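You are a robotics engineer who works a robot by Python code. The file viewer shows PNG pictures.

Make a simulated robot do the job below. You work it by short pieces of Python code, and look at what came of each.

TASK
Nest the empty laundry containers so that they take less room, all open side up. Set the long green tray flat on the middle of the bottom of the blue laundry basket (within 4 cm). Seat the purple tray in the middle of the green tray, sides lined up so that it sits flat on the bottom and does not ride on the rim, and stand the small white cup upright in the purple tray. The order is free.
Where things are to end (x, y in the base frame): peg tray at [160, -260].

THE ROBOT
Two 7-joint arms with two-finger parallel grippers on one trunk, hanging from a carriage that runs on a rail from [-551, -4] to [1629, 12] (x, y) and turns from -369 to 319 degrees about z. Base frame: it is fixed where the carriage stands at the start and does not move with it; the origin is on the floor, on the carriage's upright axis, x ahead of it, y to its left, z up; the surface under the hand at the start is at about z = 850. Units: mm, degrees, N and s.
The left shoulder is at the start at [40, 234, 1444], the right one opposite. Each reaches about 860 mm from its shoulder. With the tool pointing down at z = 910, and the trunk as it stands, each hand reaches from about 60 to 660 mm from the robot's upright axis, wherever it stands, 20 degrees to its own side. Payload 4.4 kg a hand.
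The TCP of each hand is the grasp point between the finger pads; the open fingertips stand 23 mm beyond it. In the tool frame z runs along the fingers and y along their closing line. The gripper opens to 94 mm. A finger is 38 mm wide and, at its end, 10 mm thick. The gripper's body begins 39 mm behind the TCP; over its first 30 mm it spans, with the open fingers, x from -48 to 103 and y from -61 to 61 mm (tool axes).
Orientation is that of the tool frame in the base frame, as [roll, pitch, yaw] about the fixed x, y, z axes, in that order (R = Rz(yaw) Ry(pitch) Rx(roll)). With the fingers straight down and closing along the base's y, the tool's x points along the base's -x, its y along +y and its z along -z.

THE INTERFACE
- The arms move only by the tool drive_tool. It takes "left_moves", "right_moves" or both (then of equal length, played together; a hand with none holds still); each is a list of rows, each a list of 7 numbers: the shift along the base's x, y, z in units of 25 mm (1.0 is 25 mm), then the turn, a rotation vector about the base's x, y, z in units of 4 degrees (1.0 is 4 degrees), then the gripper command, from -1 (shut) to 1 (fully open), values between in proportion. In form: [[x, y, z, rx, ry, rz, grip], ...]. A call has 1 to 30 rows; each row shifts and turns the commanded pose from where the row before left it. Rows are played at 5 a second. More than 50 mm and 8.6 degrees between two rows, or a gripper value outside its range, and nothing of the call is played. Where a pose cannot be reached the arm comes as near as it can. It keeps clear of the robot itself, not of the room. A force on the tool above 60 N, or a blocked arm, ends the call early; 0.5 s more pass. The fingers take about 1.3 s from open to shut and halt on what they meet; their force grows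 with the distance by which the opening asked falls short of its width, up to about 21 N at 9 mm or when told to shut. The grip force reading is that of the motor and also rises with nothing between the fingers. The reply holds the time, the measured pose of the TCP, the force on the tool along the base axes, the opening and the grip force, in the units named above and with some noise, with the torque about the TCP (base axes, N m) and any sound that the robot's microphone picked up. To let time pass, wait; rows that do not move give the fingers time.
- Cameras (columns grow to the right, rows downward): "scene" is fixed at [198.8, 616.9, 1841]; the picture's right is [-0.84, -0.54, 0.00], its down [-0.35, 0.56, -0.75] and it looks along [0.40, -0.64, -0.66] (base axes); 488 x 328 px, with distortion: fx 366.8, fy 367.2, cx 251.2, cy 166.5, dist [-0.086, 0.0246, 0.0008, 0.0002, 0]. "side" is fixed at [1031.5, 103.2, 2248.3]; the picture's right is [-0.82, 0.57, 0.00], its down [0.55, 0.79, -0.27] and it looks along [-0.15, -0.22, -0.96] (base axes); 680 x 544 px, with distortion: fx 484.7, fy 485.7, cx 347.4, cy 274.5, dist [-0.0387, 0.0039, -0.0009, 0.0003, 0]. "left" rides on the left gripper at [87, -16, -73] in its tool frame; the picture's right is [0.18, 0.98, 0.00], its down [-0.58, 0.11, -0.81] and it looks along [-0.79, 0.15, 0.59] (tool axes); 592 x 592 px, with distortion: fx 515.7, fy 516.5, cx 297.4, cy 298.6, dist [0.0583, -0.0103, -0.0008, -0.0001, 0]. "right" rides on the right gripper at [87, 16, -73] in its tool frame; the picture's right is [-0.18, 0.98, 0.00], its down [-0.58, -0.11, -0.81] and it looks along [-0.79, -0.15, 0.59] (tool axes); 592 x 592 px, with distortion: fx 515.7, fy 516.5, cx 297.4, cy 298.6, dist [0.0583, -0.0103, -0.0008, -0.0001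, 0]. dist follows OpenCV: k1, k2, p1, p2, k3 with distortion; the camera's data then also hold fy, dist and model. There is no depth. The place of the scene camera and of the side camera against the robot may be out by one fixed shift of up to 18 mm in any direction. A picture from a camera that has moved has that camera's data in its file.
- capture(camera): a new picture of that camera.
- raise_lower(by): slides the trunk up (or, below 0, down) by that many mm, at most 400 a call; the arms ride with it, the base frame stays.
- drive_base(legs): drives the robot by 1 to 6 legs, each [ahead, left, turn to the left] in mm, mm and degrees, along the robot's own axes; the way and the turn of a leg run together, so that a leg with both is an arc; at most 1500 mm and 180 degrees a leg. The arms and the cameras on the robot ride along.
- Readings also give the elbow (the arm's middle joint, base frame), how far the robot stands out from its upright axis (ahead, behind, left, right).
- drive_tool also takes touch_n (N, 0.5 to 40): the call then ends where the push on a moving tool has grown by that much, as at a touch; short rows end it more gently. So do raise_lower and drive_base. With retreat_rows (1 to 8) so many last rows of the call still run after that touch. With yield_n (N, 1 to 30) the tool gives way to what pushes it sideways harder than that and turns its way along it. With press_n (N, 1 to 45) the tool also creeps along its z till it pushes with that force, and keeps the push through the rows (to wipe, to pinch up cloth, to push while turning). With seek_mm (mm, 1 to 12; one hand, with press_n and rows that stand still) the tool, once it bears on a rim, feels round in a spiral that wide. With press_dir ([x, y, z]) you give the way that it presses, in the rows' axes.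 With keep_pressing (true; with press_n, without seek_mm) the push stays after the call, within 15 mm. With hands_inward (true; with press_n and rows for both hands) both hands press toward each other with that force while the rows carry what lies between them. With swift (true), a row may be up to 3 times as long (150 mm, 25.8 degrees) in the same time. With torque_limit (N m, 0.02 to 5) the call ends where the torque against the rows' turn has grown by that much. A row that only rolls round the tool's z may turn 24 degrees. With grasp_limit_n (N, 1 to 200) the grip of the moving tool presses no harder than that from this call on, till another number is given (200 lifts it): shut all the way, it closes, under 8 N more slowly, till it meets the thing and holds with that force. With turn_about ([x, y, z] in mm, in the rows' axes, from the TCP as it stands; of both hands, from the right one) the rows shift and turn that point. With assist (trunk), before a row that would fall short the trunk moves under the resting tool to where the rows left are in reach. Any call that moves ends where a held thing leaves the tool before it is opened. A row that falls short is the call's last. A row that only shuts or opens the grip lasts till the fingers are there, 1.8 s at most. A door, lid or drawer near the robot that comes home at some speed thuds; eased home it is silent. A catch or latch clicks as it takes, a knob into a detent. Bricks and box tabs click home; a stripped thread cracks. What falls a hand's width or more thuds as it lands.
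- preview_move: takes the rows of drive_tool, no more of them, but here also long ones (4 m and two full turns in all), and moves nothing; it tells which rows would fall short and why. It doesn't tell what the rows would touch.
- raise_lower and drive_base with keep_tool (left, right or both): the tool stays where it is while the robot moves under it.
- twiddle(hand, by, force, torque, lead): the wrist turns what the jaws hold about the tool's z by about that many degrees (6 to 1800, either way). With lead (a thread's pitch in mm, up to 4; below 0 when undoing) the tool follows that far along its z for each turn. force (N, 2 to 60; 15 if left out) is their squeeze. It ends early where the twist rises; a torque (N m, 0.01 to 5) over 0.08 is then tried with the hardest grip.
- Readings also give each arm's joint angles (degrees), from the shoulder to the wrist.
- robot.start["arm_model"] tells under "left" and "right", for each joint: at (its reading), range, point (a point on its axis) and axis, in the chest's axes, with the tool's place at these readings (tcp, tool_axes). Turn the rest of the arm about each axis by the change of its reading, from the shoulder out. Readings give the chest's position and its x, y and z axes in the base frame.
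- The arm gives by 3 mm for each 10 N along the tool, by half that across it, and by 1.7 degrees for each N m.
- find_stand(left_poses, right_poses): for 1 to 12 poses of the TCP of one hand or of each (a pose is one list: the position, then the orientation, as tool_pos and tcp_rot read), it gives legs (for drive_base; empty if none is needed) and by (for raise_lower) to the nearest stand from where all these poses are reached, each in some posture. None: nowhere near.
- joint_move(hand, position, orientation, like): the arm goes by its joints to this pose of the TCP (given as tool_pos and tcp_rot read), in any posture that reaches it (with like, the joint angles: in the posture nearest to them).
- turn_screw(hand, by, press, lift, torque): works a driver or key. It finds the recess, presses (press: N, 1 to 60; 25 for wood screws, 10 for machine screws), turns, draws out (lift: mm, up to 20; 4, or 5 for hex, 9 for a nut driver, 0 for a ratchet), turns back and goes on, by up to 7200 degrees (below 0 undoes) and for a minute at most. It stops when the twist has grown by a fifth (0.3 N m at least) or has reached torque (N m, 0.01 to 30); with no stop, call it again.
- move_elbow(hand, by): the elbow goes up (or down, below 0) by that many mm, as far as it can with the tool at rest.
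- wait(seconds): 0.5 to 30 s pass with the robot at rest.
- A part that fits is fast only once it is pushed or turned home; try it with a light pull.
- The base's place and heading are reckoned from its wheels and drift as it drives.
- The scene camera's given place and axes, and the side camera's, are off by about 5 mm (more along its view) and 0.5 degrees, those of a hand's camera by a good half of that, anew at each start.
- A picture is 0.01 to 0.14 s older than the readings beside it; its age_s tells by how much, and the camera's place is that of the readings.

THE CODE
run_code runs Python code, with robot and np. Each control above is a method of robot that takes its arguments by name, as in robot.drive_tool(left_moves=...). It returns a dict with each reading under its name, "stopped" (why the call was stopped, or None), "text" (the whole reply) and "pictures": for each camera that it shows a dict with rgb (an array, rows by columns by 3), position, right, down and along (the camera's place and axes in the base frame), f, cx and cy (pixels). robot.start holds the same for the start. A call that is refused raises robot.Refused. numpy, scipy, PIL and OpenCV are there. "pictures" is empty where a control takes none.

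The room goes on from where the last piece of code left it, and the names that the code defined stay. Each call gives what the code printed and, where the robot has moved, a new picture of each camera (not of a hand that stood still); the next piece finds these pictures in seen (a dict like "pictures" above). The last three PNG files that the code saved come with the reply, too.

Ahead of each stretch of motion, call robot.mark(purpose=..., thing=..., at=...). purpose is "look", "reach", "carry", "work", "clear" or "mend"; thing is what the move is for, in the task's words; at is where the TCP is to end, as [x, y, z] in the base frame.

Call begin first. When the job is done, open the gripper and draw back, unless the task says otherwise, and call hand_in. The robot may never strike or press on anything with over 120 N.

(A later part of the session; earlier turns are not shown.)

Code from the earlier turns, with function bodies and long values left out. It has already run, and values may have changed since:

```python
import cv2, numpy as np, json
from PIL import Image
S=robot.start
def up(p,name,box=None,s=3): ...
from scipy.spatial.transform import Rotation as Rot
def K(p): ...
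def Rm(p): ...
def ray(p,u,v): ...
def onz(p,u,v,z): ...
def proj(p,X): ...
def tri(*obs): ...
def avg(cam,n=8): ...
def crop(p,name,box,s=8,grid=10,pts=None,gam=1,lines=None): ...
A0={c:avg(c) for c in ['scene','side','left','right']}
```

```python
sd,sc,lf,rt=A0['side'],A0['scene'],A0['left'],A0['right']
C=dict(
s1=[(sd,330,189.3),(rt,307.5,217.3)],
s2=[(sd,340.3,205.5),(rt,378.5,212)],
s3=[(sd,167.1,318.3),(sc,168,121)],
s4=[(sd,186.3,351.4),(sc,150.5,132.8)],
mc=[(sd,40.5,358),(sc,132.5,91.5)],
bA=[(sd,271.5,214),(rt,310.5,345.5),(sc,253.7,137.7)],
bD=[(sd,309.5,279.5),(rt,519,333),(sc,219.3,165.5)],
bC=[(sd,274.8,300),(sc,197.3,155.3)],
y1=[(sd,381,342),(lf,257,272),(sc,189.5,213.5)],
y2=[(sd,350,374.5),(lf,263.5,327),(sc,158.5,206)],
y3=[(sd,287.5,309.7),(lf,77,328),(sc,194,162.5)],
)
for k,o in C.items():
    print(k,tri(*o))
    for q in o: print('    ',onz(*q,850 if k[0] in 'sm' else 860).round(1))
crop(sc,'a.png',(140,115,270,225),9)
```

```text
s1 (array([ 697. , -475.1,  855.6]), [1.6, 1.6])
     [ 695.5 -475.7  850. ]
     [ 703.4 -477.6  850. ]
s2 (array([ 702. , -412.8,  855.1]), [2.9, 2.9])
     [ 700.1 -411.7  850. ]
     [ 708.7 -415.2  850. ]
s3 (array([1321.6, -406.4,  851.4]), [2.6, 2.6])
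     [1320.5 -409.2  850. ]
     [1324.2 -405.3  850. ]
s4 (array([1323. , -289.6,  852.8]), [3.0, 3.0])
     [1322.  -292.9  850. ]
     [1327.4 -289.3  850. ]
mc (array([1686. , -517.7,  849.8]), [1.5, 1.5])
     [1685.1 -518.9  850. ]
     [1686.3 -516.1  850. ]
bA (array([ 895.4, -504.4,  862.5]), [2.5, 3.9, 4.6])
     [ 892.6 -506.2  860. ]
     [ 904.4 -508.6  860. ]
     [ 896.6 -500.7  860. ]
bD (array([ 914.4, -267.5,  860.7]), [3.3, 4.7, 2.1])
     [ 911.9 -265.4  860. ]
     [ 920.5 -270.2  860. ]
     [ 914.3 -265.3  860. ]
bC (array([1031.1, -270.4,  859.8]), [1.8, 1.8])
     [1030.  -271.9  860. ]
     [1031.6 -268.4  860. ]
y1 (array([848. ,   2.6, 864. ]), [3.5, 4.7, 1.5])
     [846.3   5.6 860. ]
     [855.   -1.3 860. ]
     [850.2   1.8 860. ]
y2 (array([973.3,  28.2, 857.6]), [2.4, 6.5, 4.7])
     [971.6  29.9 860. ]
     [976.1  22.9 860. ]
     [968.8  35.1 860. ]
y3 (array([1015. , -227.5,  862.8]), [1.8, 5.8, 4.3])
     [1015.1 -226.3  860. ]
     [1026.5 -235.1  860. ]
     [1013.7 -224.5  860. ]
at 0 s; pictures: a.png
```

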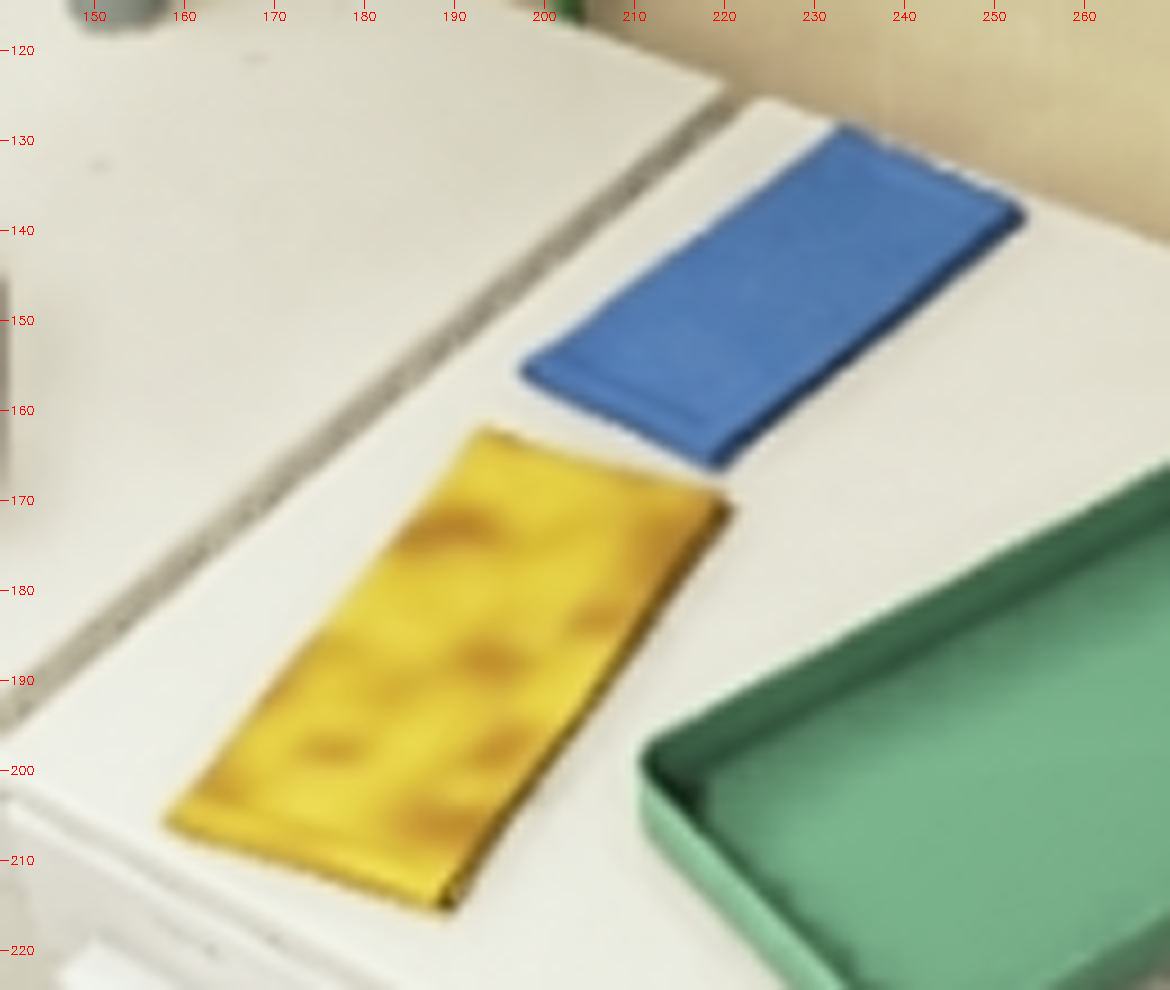

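```python
from scipy.optimize import least_squares
def rr_sd(xy,c,yaw,L,W,r):
    a=np.radians(yaw); d=np.atleast_2d(xy)[:,:2]-c
    q=np.abs(np.c_[d@[np.cos(a),np.sin(a)],d@[-np.sin(a),np.cos(a)]])-[L/2-r,W/2-r]
    return np.linalg.norm(np.maximum(q,0),axis=1)+np.minimum(q.max(1),0)-r
def rr(c,yaw,L,W,r,z,n=8):
    P=[]
    for i,(sx,sy) in enumerate([(1,1),(-1,1),(-1,-1),(1,-1)]):
        for t in np.linspace(i*90,i*90+90,n):
            P.append([sx*(L/2-r)+r*np.cos(np.radians(t)),sy*(W/2-r)+r*np.sin(np.radians(t))])
    P.append(P[0]);P=np.array(P)
    Q=[]
    for a_,b_ in zip(P[:-1],P[1:]):
        m=max(1,int(np.linalg.norm(b_-a_)/15))
        Q+= [a_+(b_-a_)*k/m for k in range(m)]
    P=np.array(Q+[P[0]])
    a=np.radians(yaw);R=np.array([[np.cos(a),-np.sin(a)],[np.sin(a),np.cos(a)]])
    return np.c_[P@R.T+c,np.full(len(P),z)]
def cp(pts,x0,y0,s): return [(x0+x/s-.5,y0+y/s-.5) for x,y in pts]
def sh(p,d):
    q=dict(p);q['position']=np.array(p['position'],float)+d;return q
G_side=cp([(200,196),(480,125),(590,200),(768,740),(500,914),(700,858),(161,330),(311,840),(148,222),(560,122),(781,822),(347,928)],325,175,7)
G_sc=cp([(200,343),(600,135),(170,442),(320,616),(440,625),(620,520),(720,143),(132,395),(670,105),(375,652)],195,150,8)
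G_l=cp([(100,82),(400,228),(700,374),(760,490),(600,748),(300,712),(500,783),(770,415),(550,789)],0,0,3)
G_r=cp([(740,115),(520,575),(520,739),(720,759),(469,715),(800,28)],260,0,3)
Gb_l=cp([(300,88),(500,190),(700,295)],0,0,3); Gb_r=cp([(640,90),(460,520)],260,0,3)
Gb_sc=cp([(170,505),(330,675),(450,675),(570,605)],195,150,8)
def res(x):
    c=x[:2];yaw,L,W,r,z=x[2:7];d1=x[7:10];d2=x[10:13];zt=x[13];ins=x[14]
    out=[]
    s1,s2=sh(sd,d1),sh(sc,d2)
    for p,pts,w in[(s1,G_side,.6),(s2,G_sc,.6),(lf,G_l,1),(rt,G_r,1)]:
        out+=list(w*rr_sd(np.array([onz(p,u,v,z) for u,v in pts]),c,yaw,L,W,r))
    for p,pts,w in[(s2,Gb_sc,.4),(lf,Gb_l,.6),(rt,Gb_r,.6)]:
        out+=list(w*(rr_sd(np.array([onz(p,u,v,zt+1) for u,v in pts]),c,yaw,L,W,r)+ins))
    for k in ['s1','s2','bA','bD','y1','y2']:
        o=[((s1 if p is sd else s2 if p is sc else p),u,v) for p,u,v in C[k]]
        z_=zt if k[0]=='s' else zt+10
        Q=np.array([onz(*q,z_) for q in o]); out+=list(.3*(Q-Q.mean(0))[:,:2].ravel())
    out+=list((d1-d2)/6)+list((d1+d2)/25)+[(zt-850)/3,(ins-1)/2]
    return np.array(out)
f=least_squares(res,[700,-220,70,330,190,20,885,0,0,0,0,0,0,850,1])
print(f.x.round(1),np.abs(f.fun).max(),f.fun.round(1))
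gx=f.x
D1,D2=gx[7:10],gx[10:13]
sdc,scc=sh(sd,D1),sh(sc,D2)
Lr=[rr(gx[:2],*gx[2:7]),rr(gx[:2],*gx[2:6],gx[13])]
crop(sd,'a.png',(325,175,455,325),6,lines=[proj(sdc,l) for l in Lr])
crop(lf,'b.png',(0,0,360,360),3,grid=20,lines=[proj(lf,l) for l in Lr])
crop(rt,'c.png',(260,0,592,380),3,grid=20,lines=[proj(rt,l) for l in Lr])
```

```text
[ 6.765e+02 -2.069e+02  7.000e+01  3.339e+02  1.941e+02  1.880e+01
  8.886e+02  7.700e+00 -6.500e+00 -8.600e+00  6.300e+00 -1.040e+01
 -4.000e-01  8.507e+02 -1.200e+00] 3.5040309608029174 [ 0.2  0.9 -0.8  0.1  0.9  0.1  0.9 -0.5 -0.2  0.8  0.1 -1.1  1.3  1.2
 -2.   0.8  0.8  1.5 -3.5 -0.5  1.3  0.8 -1.1 -0.2  0.5 -1.   1.2  0.6
  1.8  0.4  0.4  0.6 -1.4 -0.9 -1.7 -2.4  1.  -0.1 -0.5  0.   0.6 -1.4
 -0.9 -1.1  2.8  1.5  0.4 -0.1 -0.4  0.1  0.3  0.1 -0.3 -0.1 -0.3  0.1
  0.3  0.2 -0.  -0.3  0.2  0.6 -0.1  0.3 -0.  -0.9  0.1  0.9 -0.3  0.5
  0.2 -1.4  1.  -0.  -0.4 -0.4 -0.6  0.4  0.2  0.6 -1.4  0.6 -0.7 -0.4
  0.2 -1.1]
at 0 s; pictures: a.png, b.png, c.png
```

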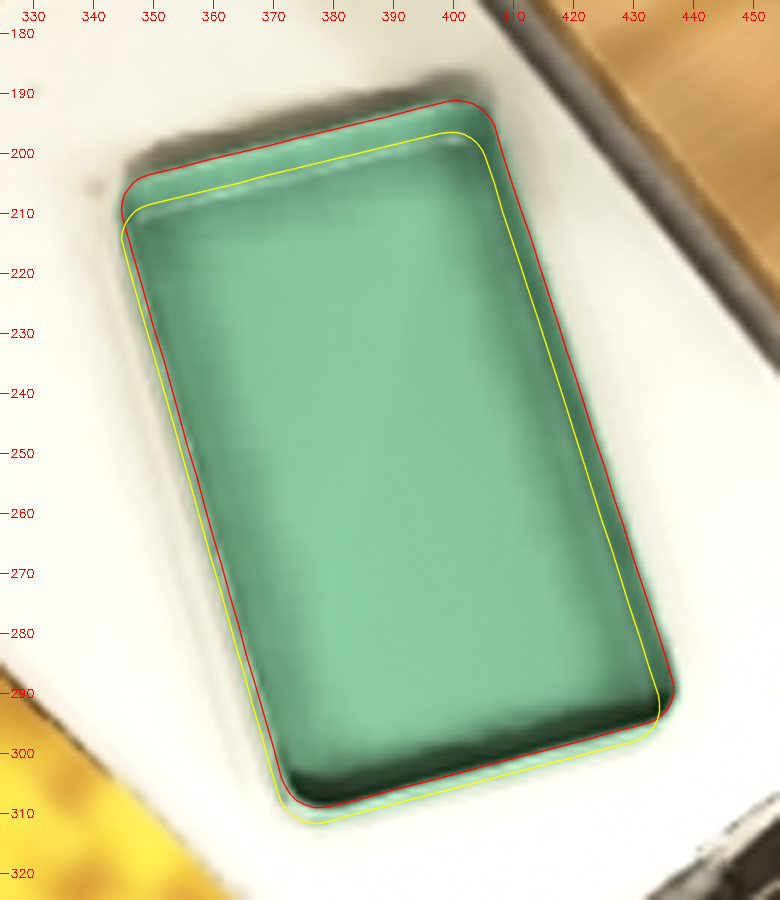

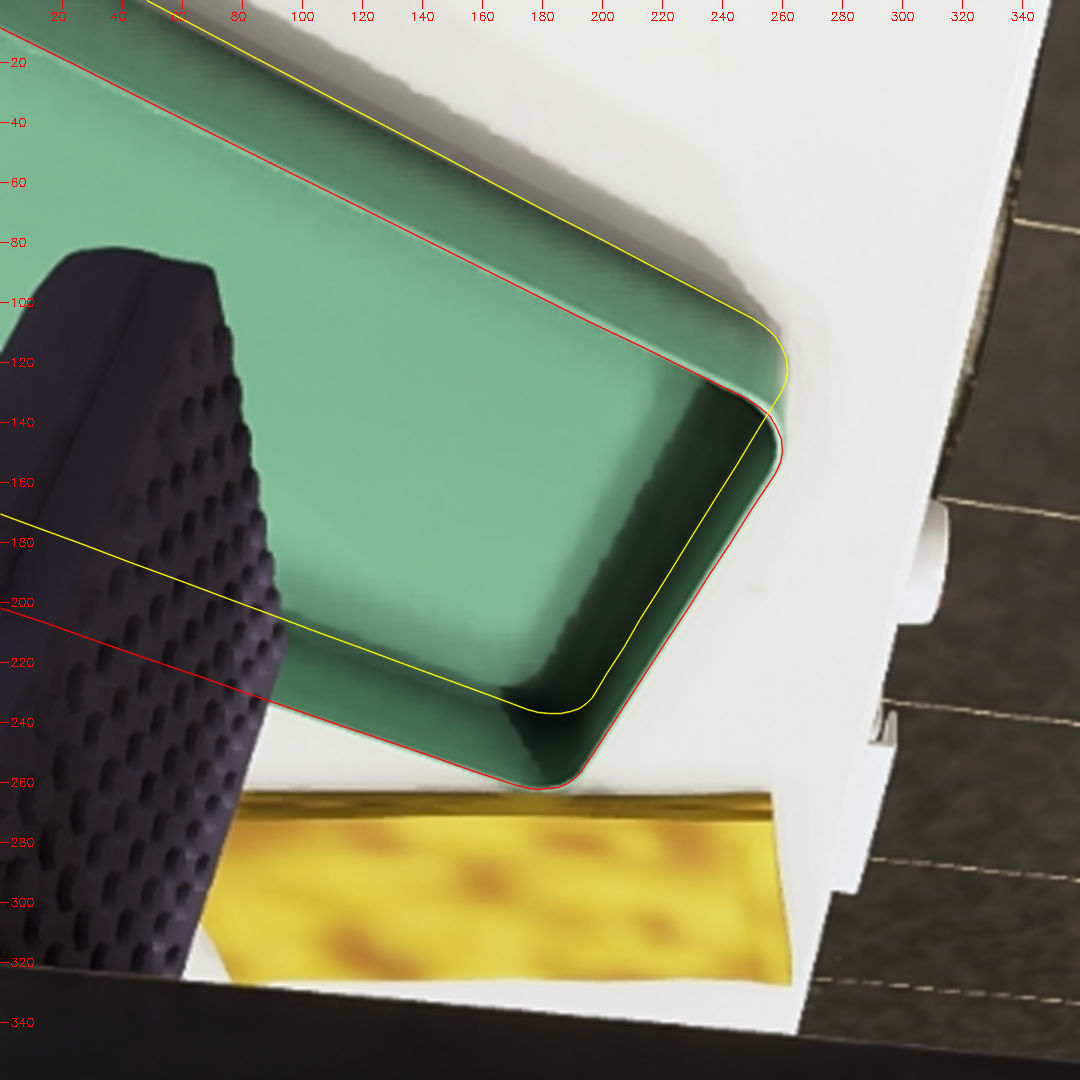

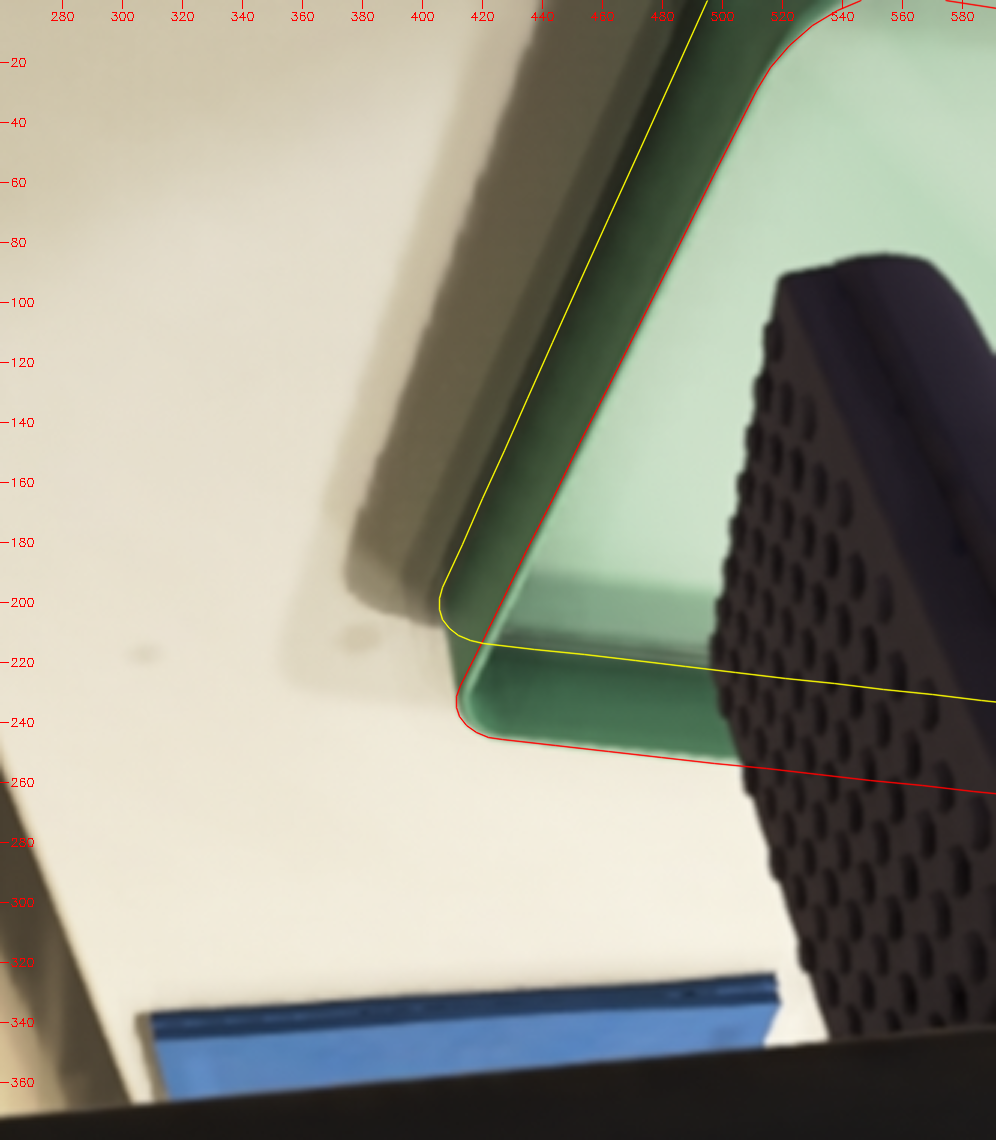

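```python
np.set_printoptions(suppress=True,linewidth=160)
P_side=cp([(950,461),(1200,513),(1273,580),(1240,735),(1215,825),(1130,850),(850,793),(795,700),(840,500),(870,460),(792,765),(1262,535)],60,305,6)
P_sc=cp([(420,657),(630,631),(680,640),(690,750),(682,850),(600,920),(400,948),(312,930),(330,750),(352,680),(660,900)],65,75,10)
Pb_sc=cp([(400,1042),(640,1004),(690,965),(345,1030)],65,75,10)
def res(x):
    c=x[:2];yaw,L,W,r,z=x[2:7];out=[]
    for p,pts in[(sdc,P_side),(scc,P_sc)]:
        out+=list(rr_sd(np.array([onz(p,u,v,z) for u,v in pts]),c,yaw,L,W,r))
    out+=list(.5*rr_sd(np.array([onz(scc,u,v,852) for u,v in Pb_sc]),c,yaw,L,W,r))
    return np.array(out)
f=least_squares(res,[1280,-60,135,200,160,20,905]);px=f.x;print('purple',px.round(1),f.fun.round(1))
Lr=[rr(px[:2],*px[2:7]),rr(px[:2],*px[2:6],851)]
crop(sd,'a.png',(170,360,290,470),8,lines=[proj(sdc,l) for l in Lr])
crop(sc,'b.png',(85,100,150,190),10,lines=[proj(scc,l) for l in Lr])
print('cup rim',tri((sdc,110.3,391.7),(scc,118,111)))
print('bottle top',tri((sdc,78,447),(scc,79.5,87)), onz(sdc,116,441,850))
print('mug top',tri((sdc,126.5,333),(scc,150,101.5)))
# basket holes on the end wall
for a,b in [((453,97.5),(407.7,187.5)),((459.2,93),(417,190.8)),((466.8,87),(427,193.5)),((453,89),(411,178.5)),((460.7,82.7),(420.7,181)),((468,76.5),(431,184.5))]:
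    print(tri((sdc,*a),(scc,*b)))
print('wood corner',tri((sdc,374.7,124.5),(scc,354.5,163)))
print('sill',tri((sdc,285,119),(scc,265.5,32.5)),tri((sdc,249,69),(scc,285,20)))
print('shelf',tri((sdc,262,145),(scc,239,19)),tri((sdc,216,78),(scc,267,5)))
for u,v in [(491,272),(600,197),(679,137)]: print(onz(sdc,u,v,850).round())
```

```text
purple [1300.6  -71.5  135.   196.1  146.6   23.6  901.5] [ 1.3 -0.6  2.2  2.1  0.5  0.3 -0.3 -0.1  1.8  1.3  0.7  1.4 -0.5 -2.  -1.9  1.7 -0.  -0.9 -1.1 -2.2  1.4  0.4 -1.5 -1.6 -2.6 -3.4 -0.5]
cup rim (array([1547.8, -307.7,  892.5]), [1.1, 1.1])
bottle top (array([1606.1, -187.2, 1064. ]), [1.4, 1.4]) [1612.63891759 -194.61592558  850.        ]
mug top (array([1422.3, -409.1,  932.9]), [1.4, 1.4])
(array([ 227.8, -486.7,  924.2]), [1.7, 1.7])
(array([ 195.4, -492.9,  918. ]), [0.3, 0.3])
(array([ 161.1, -496.7,  918.9]), [0.9, 0.9])
(array([ 229.4, -496. ,  959.7]), [0.4, 0.4])
(array([ 196.1, -499.8,  961.1]), [0.3, 0.3])
(array([ 160. , -506.7,  956.8]), [0.2, 0.2])
wood corner (array([ 458.9, -581.6,  863. ]), [2.1, 2.1])
sill (array([ 817.8, -443.9, 1376.2]), [1.4, 1.4]) (array([ 817.3, -585.3, 1379.1]), [1.0, 1.0])
shelf (array([ 894.1, -395.7, 1420.6]), [3.6, 3.6]) (array([ 891. , -575.1, 1420.9]), [1.9, 1.9])
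[462.  18. 850.]
[ 21.  27. 850.]
[-348.   19.  850.]
at 0 s; pictures: a.png, b.png
```

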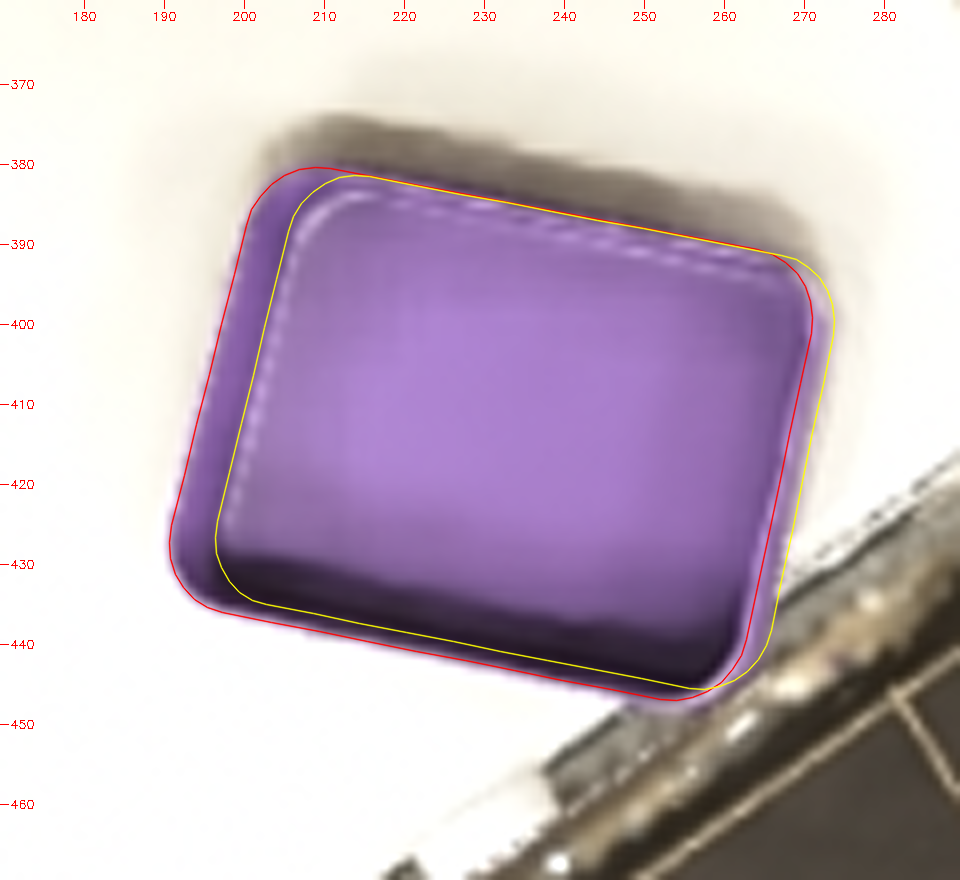

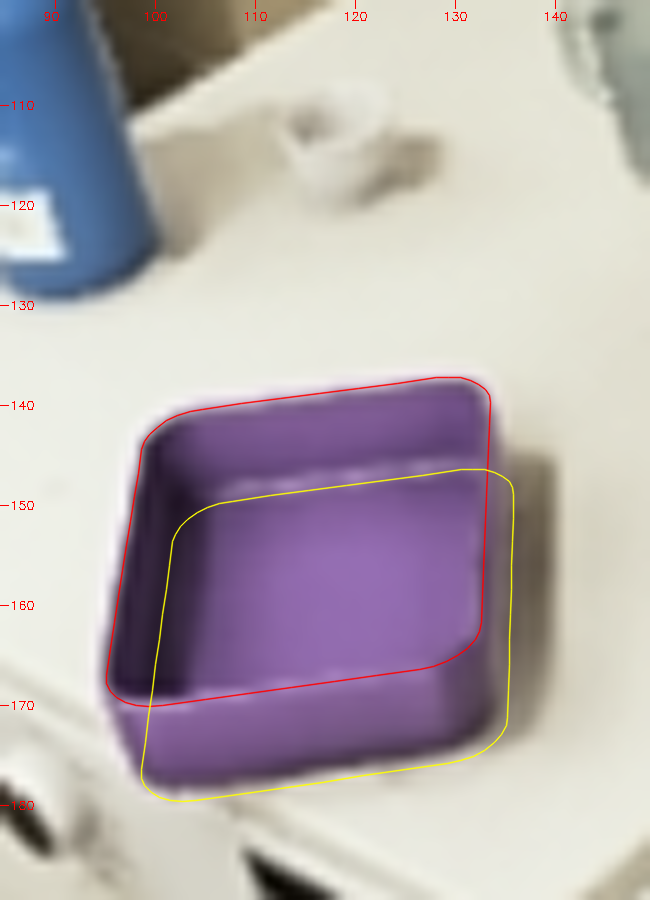

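```python
Bo_sd=cp([(400,72),(490,52),(600,85),(300,150),(780,225),(950,365),(1150,535),(1215,660),(1190,770),(1050,900),(920,1010),(110,450)],410,0,5)
Bi_sd=cp([(900,365),(1150,585),(1183,660),(1150,750),(1000,900),(160,440),(300,585),(500,775),(600,865),(480,77),(580,100)],410,0,5)
Bo_sc=cp([(400,112),(320,140),(240,335),(130,620),(110,700),(150,810)],325,110,6)
Bi_sc=cp([(350,150),(280,330),(170,620),(160,700),(220,800),(420,895)],325,110,6)
Bb_sd=cp([(270,490),(330,455),(400,450),(470,480),(600,590),(760,740),(830,820)],410,0,5)
Bb_sc=cp([(300,545),(380,512),(520,545),(650,590),(730,650),(752,750),(250,690),(225,770)],325,110,6)
def res(x):
    c=x[:2];yaw,L,W,r,z,t,L2,W2,r2,z2=x[2:];out=[]
    for p,pts,o in[(sdc,Bo_sd,t),(sdc,Bi_sd,0),(scc,Bo_sc,t),(scc,Bi_sc,0)]:
        out+=list(rr_sd(np.array([onz(p,u,v,z) for u,v in pts]),c,yaw,L,W,r)-o)
    for p,pts in[(sdc,Bb_sd),(scc,Bb_sc)]:
        out+=list(rr_sd(np.array([onz(p,u,v,z2) for u,v in pts]),c,yaw,L2,W2,r2))
    return np.array(out)
f=least_squares(res,[160,-260,95,540,380,70,1120,15,420,280,60,855],loss='soft_l1',f_scale=3);bx=f.x;print('basket',bx.round(1),f.fun.round(1))
Lr=[rr(bx[:2],*bx[2:7]),rr(bx[:2],bx[2],*bx[8:12])]
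crop(sd,'a.png',(410,0,680,250),4,grid=20,gam=.7,lines=[proj(sdc,l) for l in Lr])
crop(sc,'b.png',(325,110,488,310),5,grid=20,gam=.6,lines=[proj(scc,l) for l in Lr])
```

```text
basket [ 166.5 -257.4   96.5  541.9  350.    85.2 1126.4   19.2  465.   271.1   87.5  870.4] [ 0.4  0.1 -2.9 -2.2  0.   1.6  1.6 -0.9  2.5  1.  -1.   3.7 -0.5 -0.8  0.9 -0.2  3.1 -4.3  0.7  2.7  1.3  1.9  0.2 -1.3 -0.6 -2.9 -2.4  0.3  4.8  1.9 -1.1
  1.  -1.6 -4.  -4.9  0.8 -1.  -1.  -0.7  2.7 -0.3 -5.   1.8  2.7 -0.2 -1.5  1.4  0.9 -0.6 -1. ]
at 0 s; pictures: a.png, b.png
```

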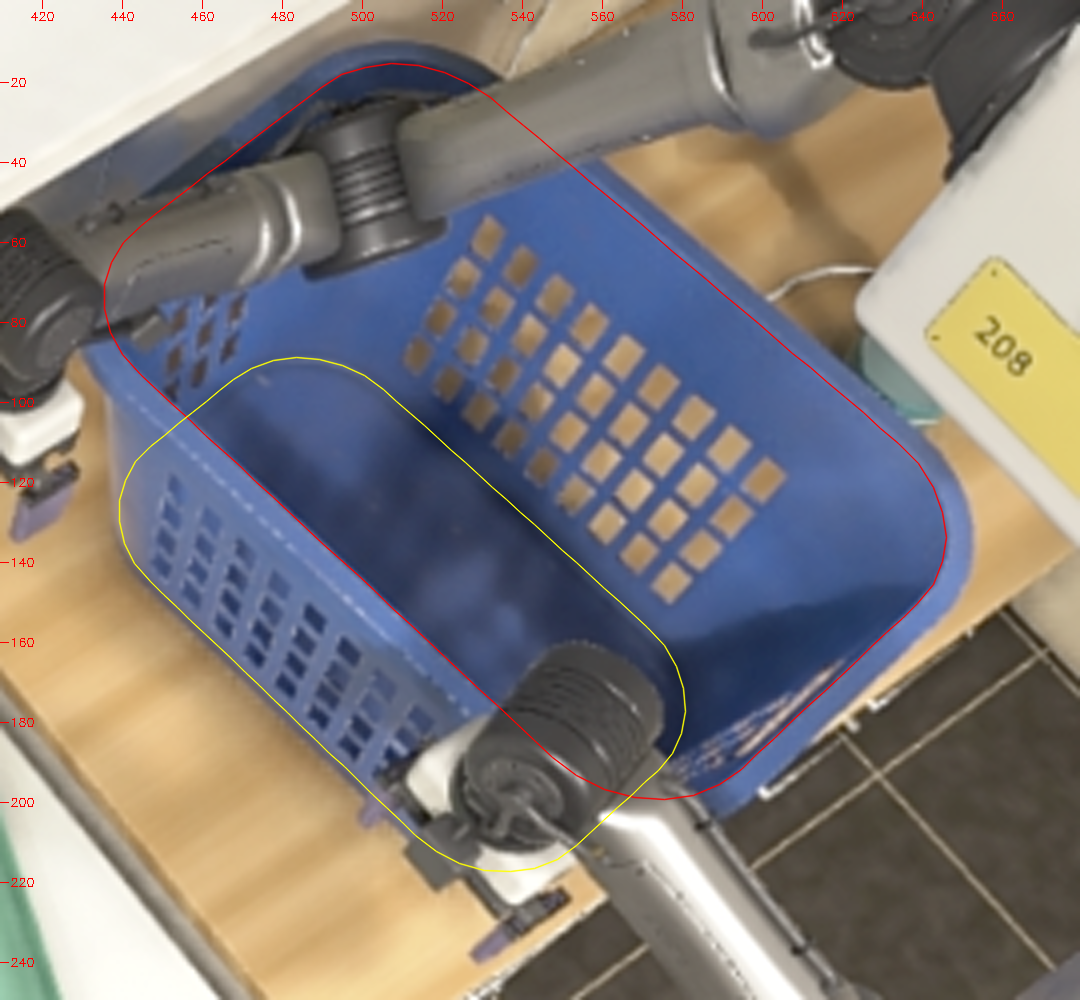

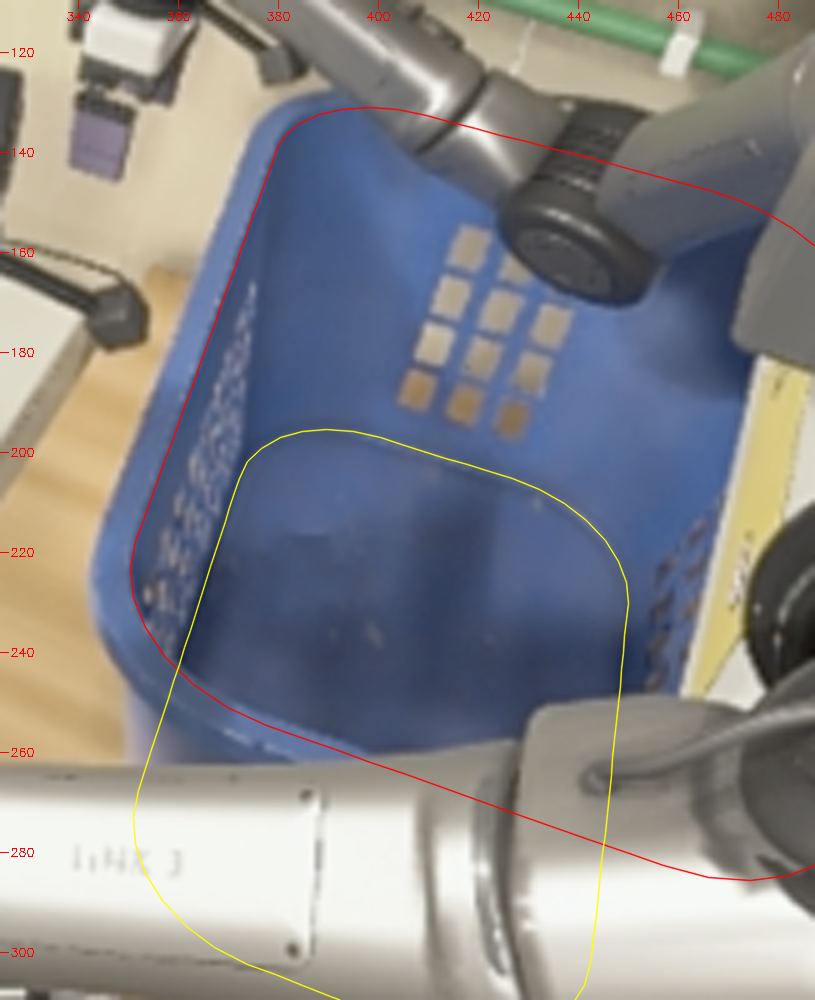

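```python
AM=S['arm_model']
def fk(side,q,chest=(0,0,1444)):
    m=AM[side];R=np.eye(3);t=np.zeros(3);pts=[];axs=[]
    for i in range(7):
        p=R@np.array(m['point'][i])+t;a=R@np.array(m['axis'][i]);pts.append(p);axs.append(a)
        Ri=Rot.from_rotvec(a/np.linalg.norm(a)*np.radians(q[i]-m['at'][i])).as_matrix()
        R=Ri@R;t=Ri@(t-p)+p
    return R@np.array(m['tcp'])+t+chest,R@np.array(m['tool_axes']).T,np.array(pts)+chest,np.array(axs)
def Rtool(rpy): return Rot.from_euler('xyz',rpy,degrees=True).as_matrix()
def toolbox(pos,rpy):
    R=Rtool(rpy);L=[]
    for z in(-39,-69):
        L.append(np.array([[-48,-61,z],[103,-61,z],[103,61,z],[-48,61,z],[-48,-61,z]])@R.T+pos)
    L.append(np.array([[-19,47,23],[19,47,23],[19,-47,23],[-19,-47,23],[-19,47,23]])@R.T+pos)
    L.append(np.array([[0,0,0],[0,0,-162]])@R.T+pos)
    return L
tl=toolbox(np.array(S['left_tool_pos']),S['left_tcp_rot']);tr=toolbox(np.array(S['right_tool_pos']),S['right_tcp_rot'])
crop(sd,'a.png',(485,150,595,250),10,gam=.6,lines=[proj(sdc,l) for l in tl])
crop(sd,'b.png',(375,40,475,145),10,gam=.6,lines=[proj(sdc,l) for l in tr])
crop(sc,'c.png',(325,65,405,155),11,gam=.6,lines=[proj(scc,l) for l in tr])
r=robot.preview_move(right_moves=[[-2,7,3,0,0,17,0]]);print(r['text']);print(r.keys())
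print(robot.find_stand(right_poses=[[768,-240,877,180,0,250]])['text'])
```

```text
every row is in reach
dict_keys(['stopped', 'text', 'every row is in reach', 'pictures'])
legs: [[292.9, 2.1, 0.0]]
by: -100.0
at 0 s; pictures: scene, side, a.png, b.png, c.png
```

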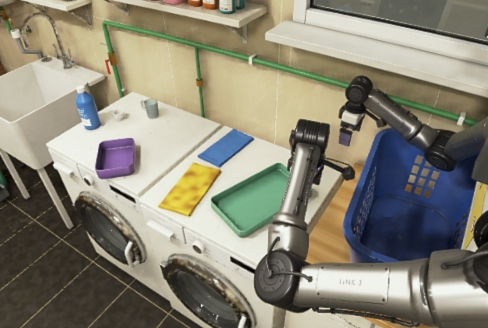

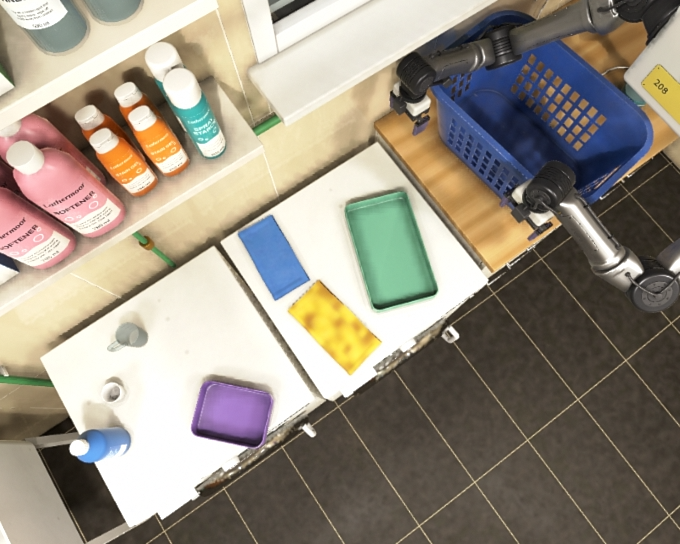

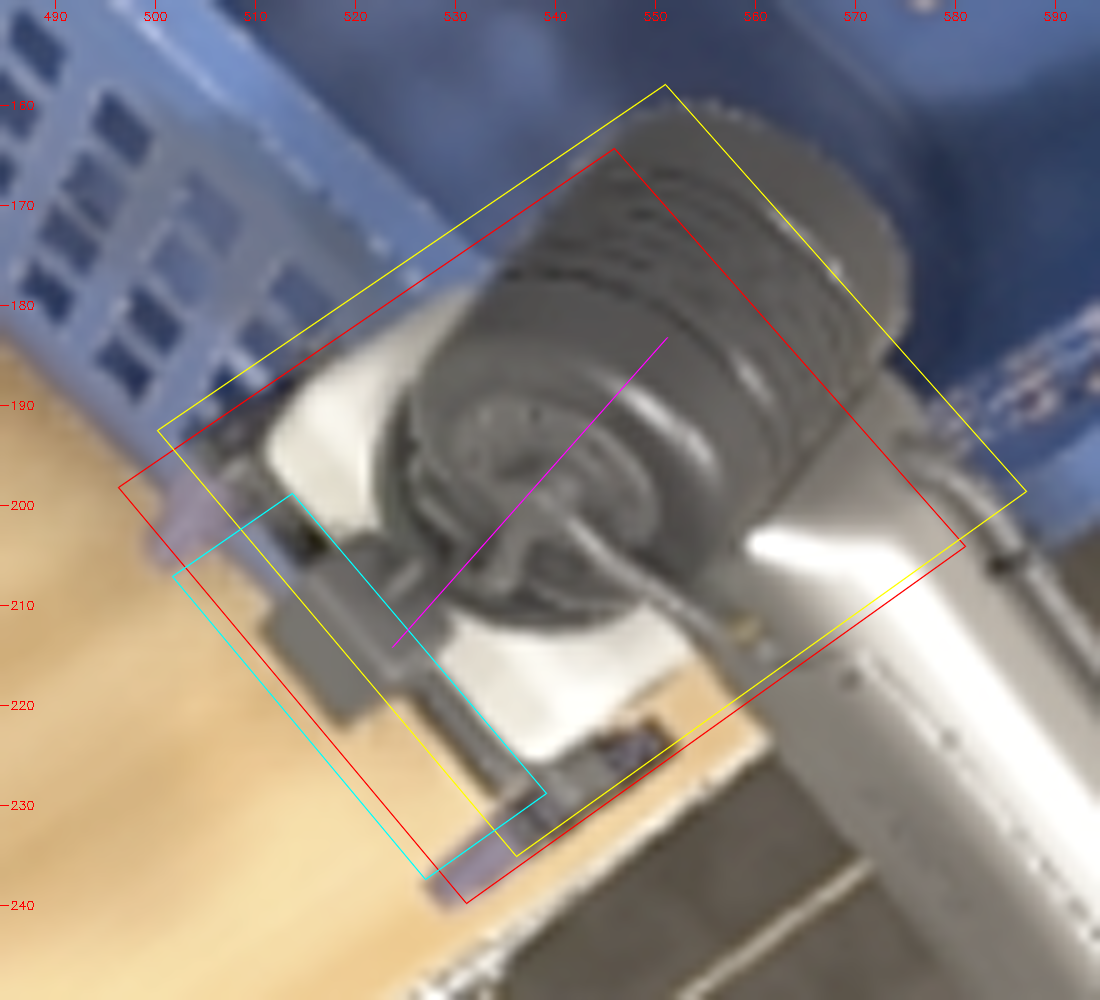

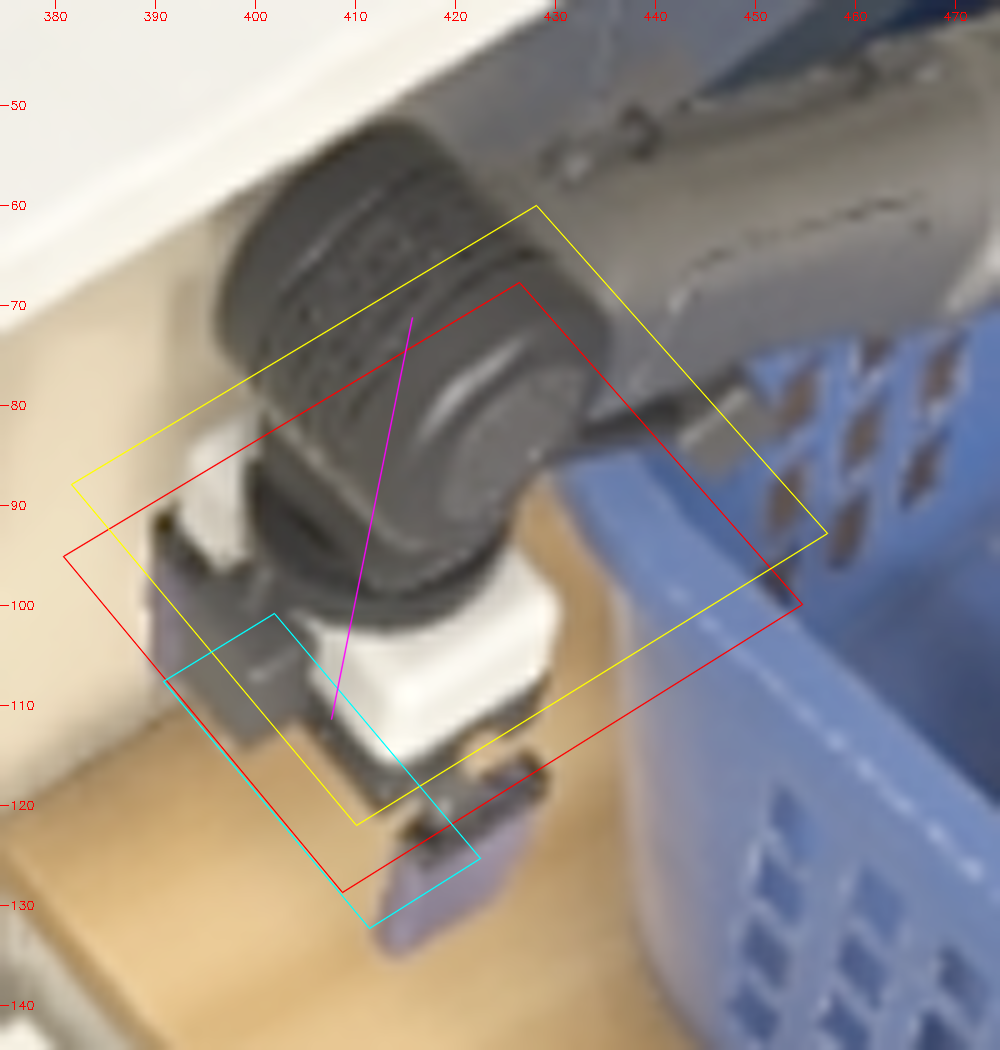

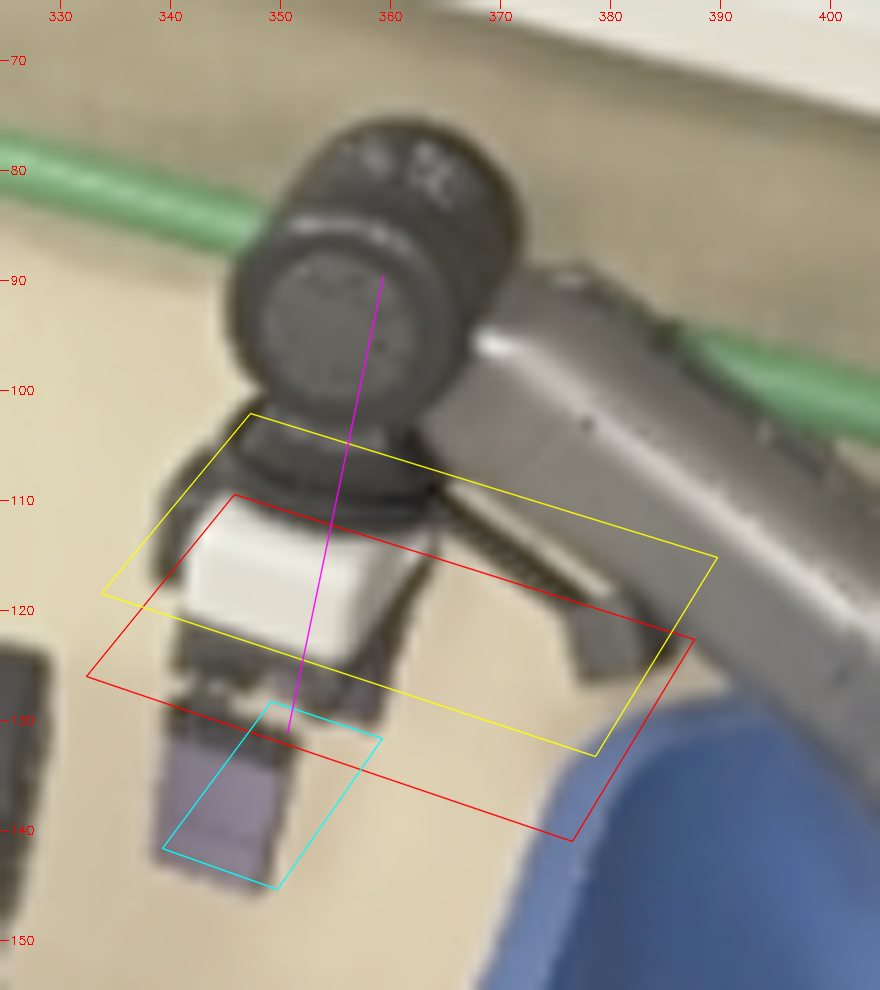

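```python
print('pipe',tri((sdc,267,124.5),(scc,262,62)), [onz(scc,262,62,z).round() for z in(1150,1200,1250)])
print('pipe valve',tri((sdc,146,243),(scc,199.5,82.5)))
print('upper shelf corner',[onz(sdc,218,3,z).round() for z in(1700,1750,1800,1850)])
print('can top',[onz(sdc,182,84,z).round() for z in(1600,1630,1660)])
print('label',tri((sdc,641,83),(scc,462,250)),tri((sdc,641,83),(scc,475.5,181)),tri((sdc,657.5,64.5),(scc,476,181)))
def ikstep(side,q,T,R,chest,pref=None,k=0.0):
    lo,hi=np.array(AM[side]['range']).T;q=np.array(q,float)
    for it in range(25):
        p,Rc,pts,ax=fk(side,q,chest)
        e=np.r_[(T-p)/300,Rot.from_matrix(R@Rc.T).as_rotvec()]
        if np.linalg.norm(e)<1e-4 and it>0: break
        J=np.array([np.r_[np.cross(a,p-o)/300,a] for o,a in zip(pts,ax)]).T
        free=np.ones(7,bool)
        for _ in range(3):
            Jf=J*free;Ji=Jf.T@np.linalg.inv(Jf@Jf.T+1e-5*np.eye(6));dq=np.degrees(Ji@e)
            if pref is not None and it==0: dq+=(np.eye(7)-Ji@Jf)@(k*(pref-q)*free)
            bad=((q>=hi-1e-6)&(dq>0))|((q<=lo+1e-6)&(dq<0))
            if not (bad&free).any():break
            free&=~bad
        q=np.clip(q+np.clip(dq*free,-5,5),lo,hi)
    return q,np.linalg.norm(e)
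def boxd(P,lo,hi): return np.linalg.norm(np.maximum(np.maximum(np.array(lo)-P,P-np.array(hi)),0),axis=1)
def basket_pts():
    L=[]
    for t in np.linspace(0,1,12):
        L.append(rr(bx[:2],bx[2],bx[8]+t*(bx[3]-bx[8]),bx[9]+t*(bx[4]-bx[9]),86,bx[11]+t*(bx[6]-bx[11]),n=10))
    L.append(rr(bx[:2],bx[2],bx[3]+38,bx[4]+38,104,bx[6],n=10))
    return np.vstack(L)
BP=basket_pts()
from scipy.spatial import cKDTree
BT=cKDTree(BP)
def spheres(side,q,chest):
    p,R,pts,ax=fk(side,q,chest);L=[]
    for t in np.linspace(0,1,12): L.append(np.r_[pts[1]+(pts[3]-pts[1])*t,55 if t<.3 else 42])
    for s in(-1,1): L.append(np.r_[pts[3]+s*ax[3]*25,55])
    f0=pts[4]+(pts[4]-pts[5])*.3
    for t in np.linspace(0,1,10): L.append(np.r_[f0+(pts[5]-f0)*t,44 if t<.3 else 36])
    for s in(-1,1): L.append(np.r_[pts[5]+s*ax[5]*15,45])
    L.append(np.r_[p+R@[87,16,-73],24]);L.append(np.r_[p+R@[0,0,-75],45])
    return np.array(L),pts
def clear(side,q,chest):
    Sx,pts=spheres(side,q,chest);P,r=Sx[:,:3],Sx[:,3]
    d=dict(sill=boxd(P,[-900,-600,1346],[818,-444,1378])-r,shelf=boxd(P,[892,-600,1395],[1900,-396,1660])-r,wall=P[:,1]+555-r,basket=BT.query(P)[0]-r,
      bottle=boxd(P,[1570,-232,850],[1652,-150,1064])-r)
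    return {k:int(v.min()) for k,v in d.items()},pts[3].round()
def Rdown(yaw): return Rtool([180,0,yaw])
def sim(q,way,side='right',pref=None,k=0,verbose=True):
    # way: list of (x,y,z,yaw,chest_x,chest_z)
    for a,b in zip(way[:-1],way[1:]):
        a,b=np.array(a,float),np.array(b,float);n=int(max(np.abs(b-a).max()/15,2));m={};em=0
        for t in np.linspace(0,1,n+1)[1:]:
            w=a+(b-a)*t;ch=np.array([w[4],0,w[5]])
            q,e=ikstep(side,q,w[:3],Rdown(w[3]),ch,pref,k);em=max(em,e)
            c,el=clear(side,q,ch)
            m={k_:min(v,m.get(k_,9999)) for k_,v in c.items()}
        if verbose: print(b.astype(int),'el',el,m,'q',q.round().astype(int),'ERR' if em>2e-3 else '')
    return q
q0=np.array(S['right_joint angles']);print(clear('right',q0,(0,0,1444)))
way=[(467,-442,1106,180,0,1444),(480,-250,1160,250,0,1444),(930,-250,1160,250,450,1444),(768,-240,877,250,450,1444),(768,-240,1060,250,450,1627),(800,-250,1190,276,450,1627),(250,-248,1190,276,-100,1627),(250,-248,892,276,-100,1627)]
q=sim(q0,way);print()
q=sim(q0,way,pref=np.array([0,10,0,90,0,0,0]),k=.1)
```

```text
pipe (array([ 845.2, -510.3, 1251.2]), [23.2, 23.2]) [array([ 955., -659., 1150.]), array([ 901., -567., 1200.]), array([ 847., -476., 1250.])]
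pipe valve (array([1239.3, -566.3, 1012.5]), [0.7, 0.7])
upper shelf corner [array([ 878., -450., 1700.]), array([ 893., -400., 1750.]), array([ 908., -349., 1800.]), array([ 923., -298., 1850.])]
can top [array([ 973., -448., 1600.]), array([ 977., -422., 1630.]), array([ 980., -397., 1660.])]
label (array([  32.3,  -90.9, 1198.8]), [53.7, 53.7]) (array([ 100. , -100.6, 1327.9]), [0.8, 0.8]) (array([  89.3,  -96. , 1353.6]), [20.6, 20.6])
({'sill': 32, 'shelf': 397, 'wall': 38, 'basket': 25, 'bottle': 1083}, array([ 161., -440., 1154.]))
[ 480 -250 1160  250    0 1444] el [ 242. -439. 1202.] {'sill': 26, 'shelf': 379, 'wall': 27, 'basket': 24, 'bottle': 1058} q [  35   36  -34  109   52 -115  -27] 
[ 930 -250 1160  250  450 1444] el [ 692. -439. 1202.] {'sill': 55, 'shelf': 108, 'wall': 44, 'basket': 2, 'bottle': 617} q [  35   36  -34  109   52 -115  -27] 
[ 768 -240  877  250  450 1444] el [ 530. -443. 1134.] {'sill': 56, 'shelf': 117, 'wall': 30, 'basket': 77, 'bottle': 622} q [  3  37 -44 102  29 -78 -27] 
[ 768 -240 1060  250  450 1627] el [ 530. -443. 1317.] {'sill': -37, 'shelf': 207, 'wall': 43, 'basket': 77, 'bottle': 746} q [  3  37 -44 102  29 -78 -27] 
[ 800 -250 1190  276  450 1627] el [ 578. -490. 1366.] {'sill': -55, 'shelf': 119, 'wall': -1, 'basket': 174, 'bottle': 750} q [ 14  46 -45 118  42 -92 -45] 
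[ 250 -248 1190  276 -100 1627] el [  29. -488. 1365.] {'sill': -55, 'shelf': 127, 'wall': -1, 'basket': 93, 'bottle': 765} q [ 14  46 -45 118  42 -92 -45] 
[ 250 -248  892  276 -100 1627] el [  44. -352. 1285.] {'sill': -55, 'shelf': 603, 'wall': 2, 'basket': 21, 'bottle': 1266} q [ 14  22 -54  54  33 -49 -65] 

[ 480 -250 1160  250    0 1444] el [ 242. -439. 1202.] {'sill': 26, 'shelf': 379, 'wall': 27, 'basket': 24, 'bottle': 1058} q [  35   36  -34  109   52 -115  -27] 
[ 930 -250 1160  250  450 1444] el [ 692. -439. 1202.] {'sill': 55, 'shelf': 108, 'wall': 44, 'basket': 2, 'bottle': 617} q [  35   36  -34  109   52 -115  -27] 
[ 768 -240  877  250  450 1444] el [ 512. -426. 1122.] {'sill': 57, 'shelf': 117, 'wall': 37, 'basket': 62, 'bottle': 622} q [  0  34 -38 102  26 -80 -31] 
[ 768 -240 1060  250  450 1627] el [ 504. -417. 1299.] {'sill': -17, 'shelf': 207, 'wall': 58, 'basket': 61, 'bottle': 747} q [ -2  32 -35 102  25 -81 -34] 
[ 800 -250 1190  276  450 1627] el [ 558. -470. 1342.] {'sill': -55, 'shelf': 118, 'wall': 15, 'basket': 147, 'bottle': 750} q [  9  42 -37 118  38 -96 -50] 
[ 250 -248 1190  276 -100 1627] el [  14. -475. 1348.] {'sill': -55, 'shelf': 126, 'wall': 11, 'basket': 93, 'bottle': 765} q [ 10  43 -39 118  39 -95 -49] 
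[ 250 -248  892  276 -100 1627] el [  27. -337. 1276.] {'sill': -55, 'shelf': 603, 'wall': 14, 'basket': 21, 'bottle': 1268} q [ 10  19 -43  54  27 -52 -71]
at 0 s; pictures: none, as the robot has not moved
```

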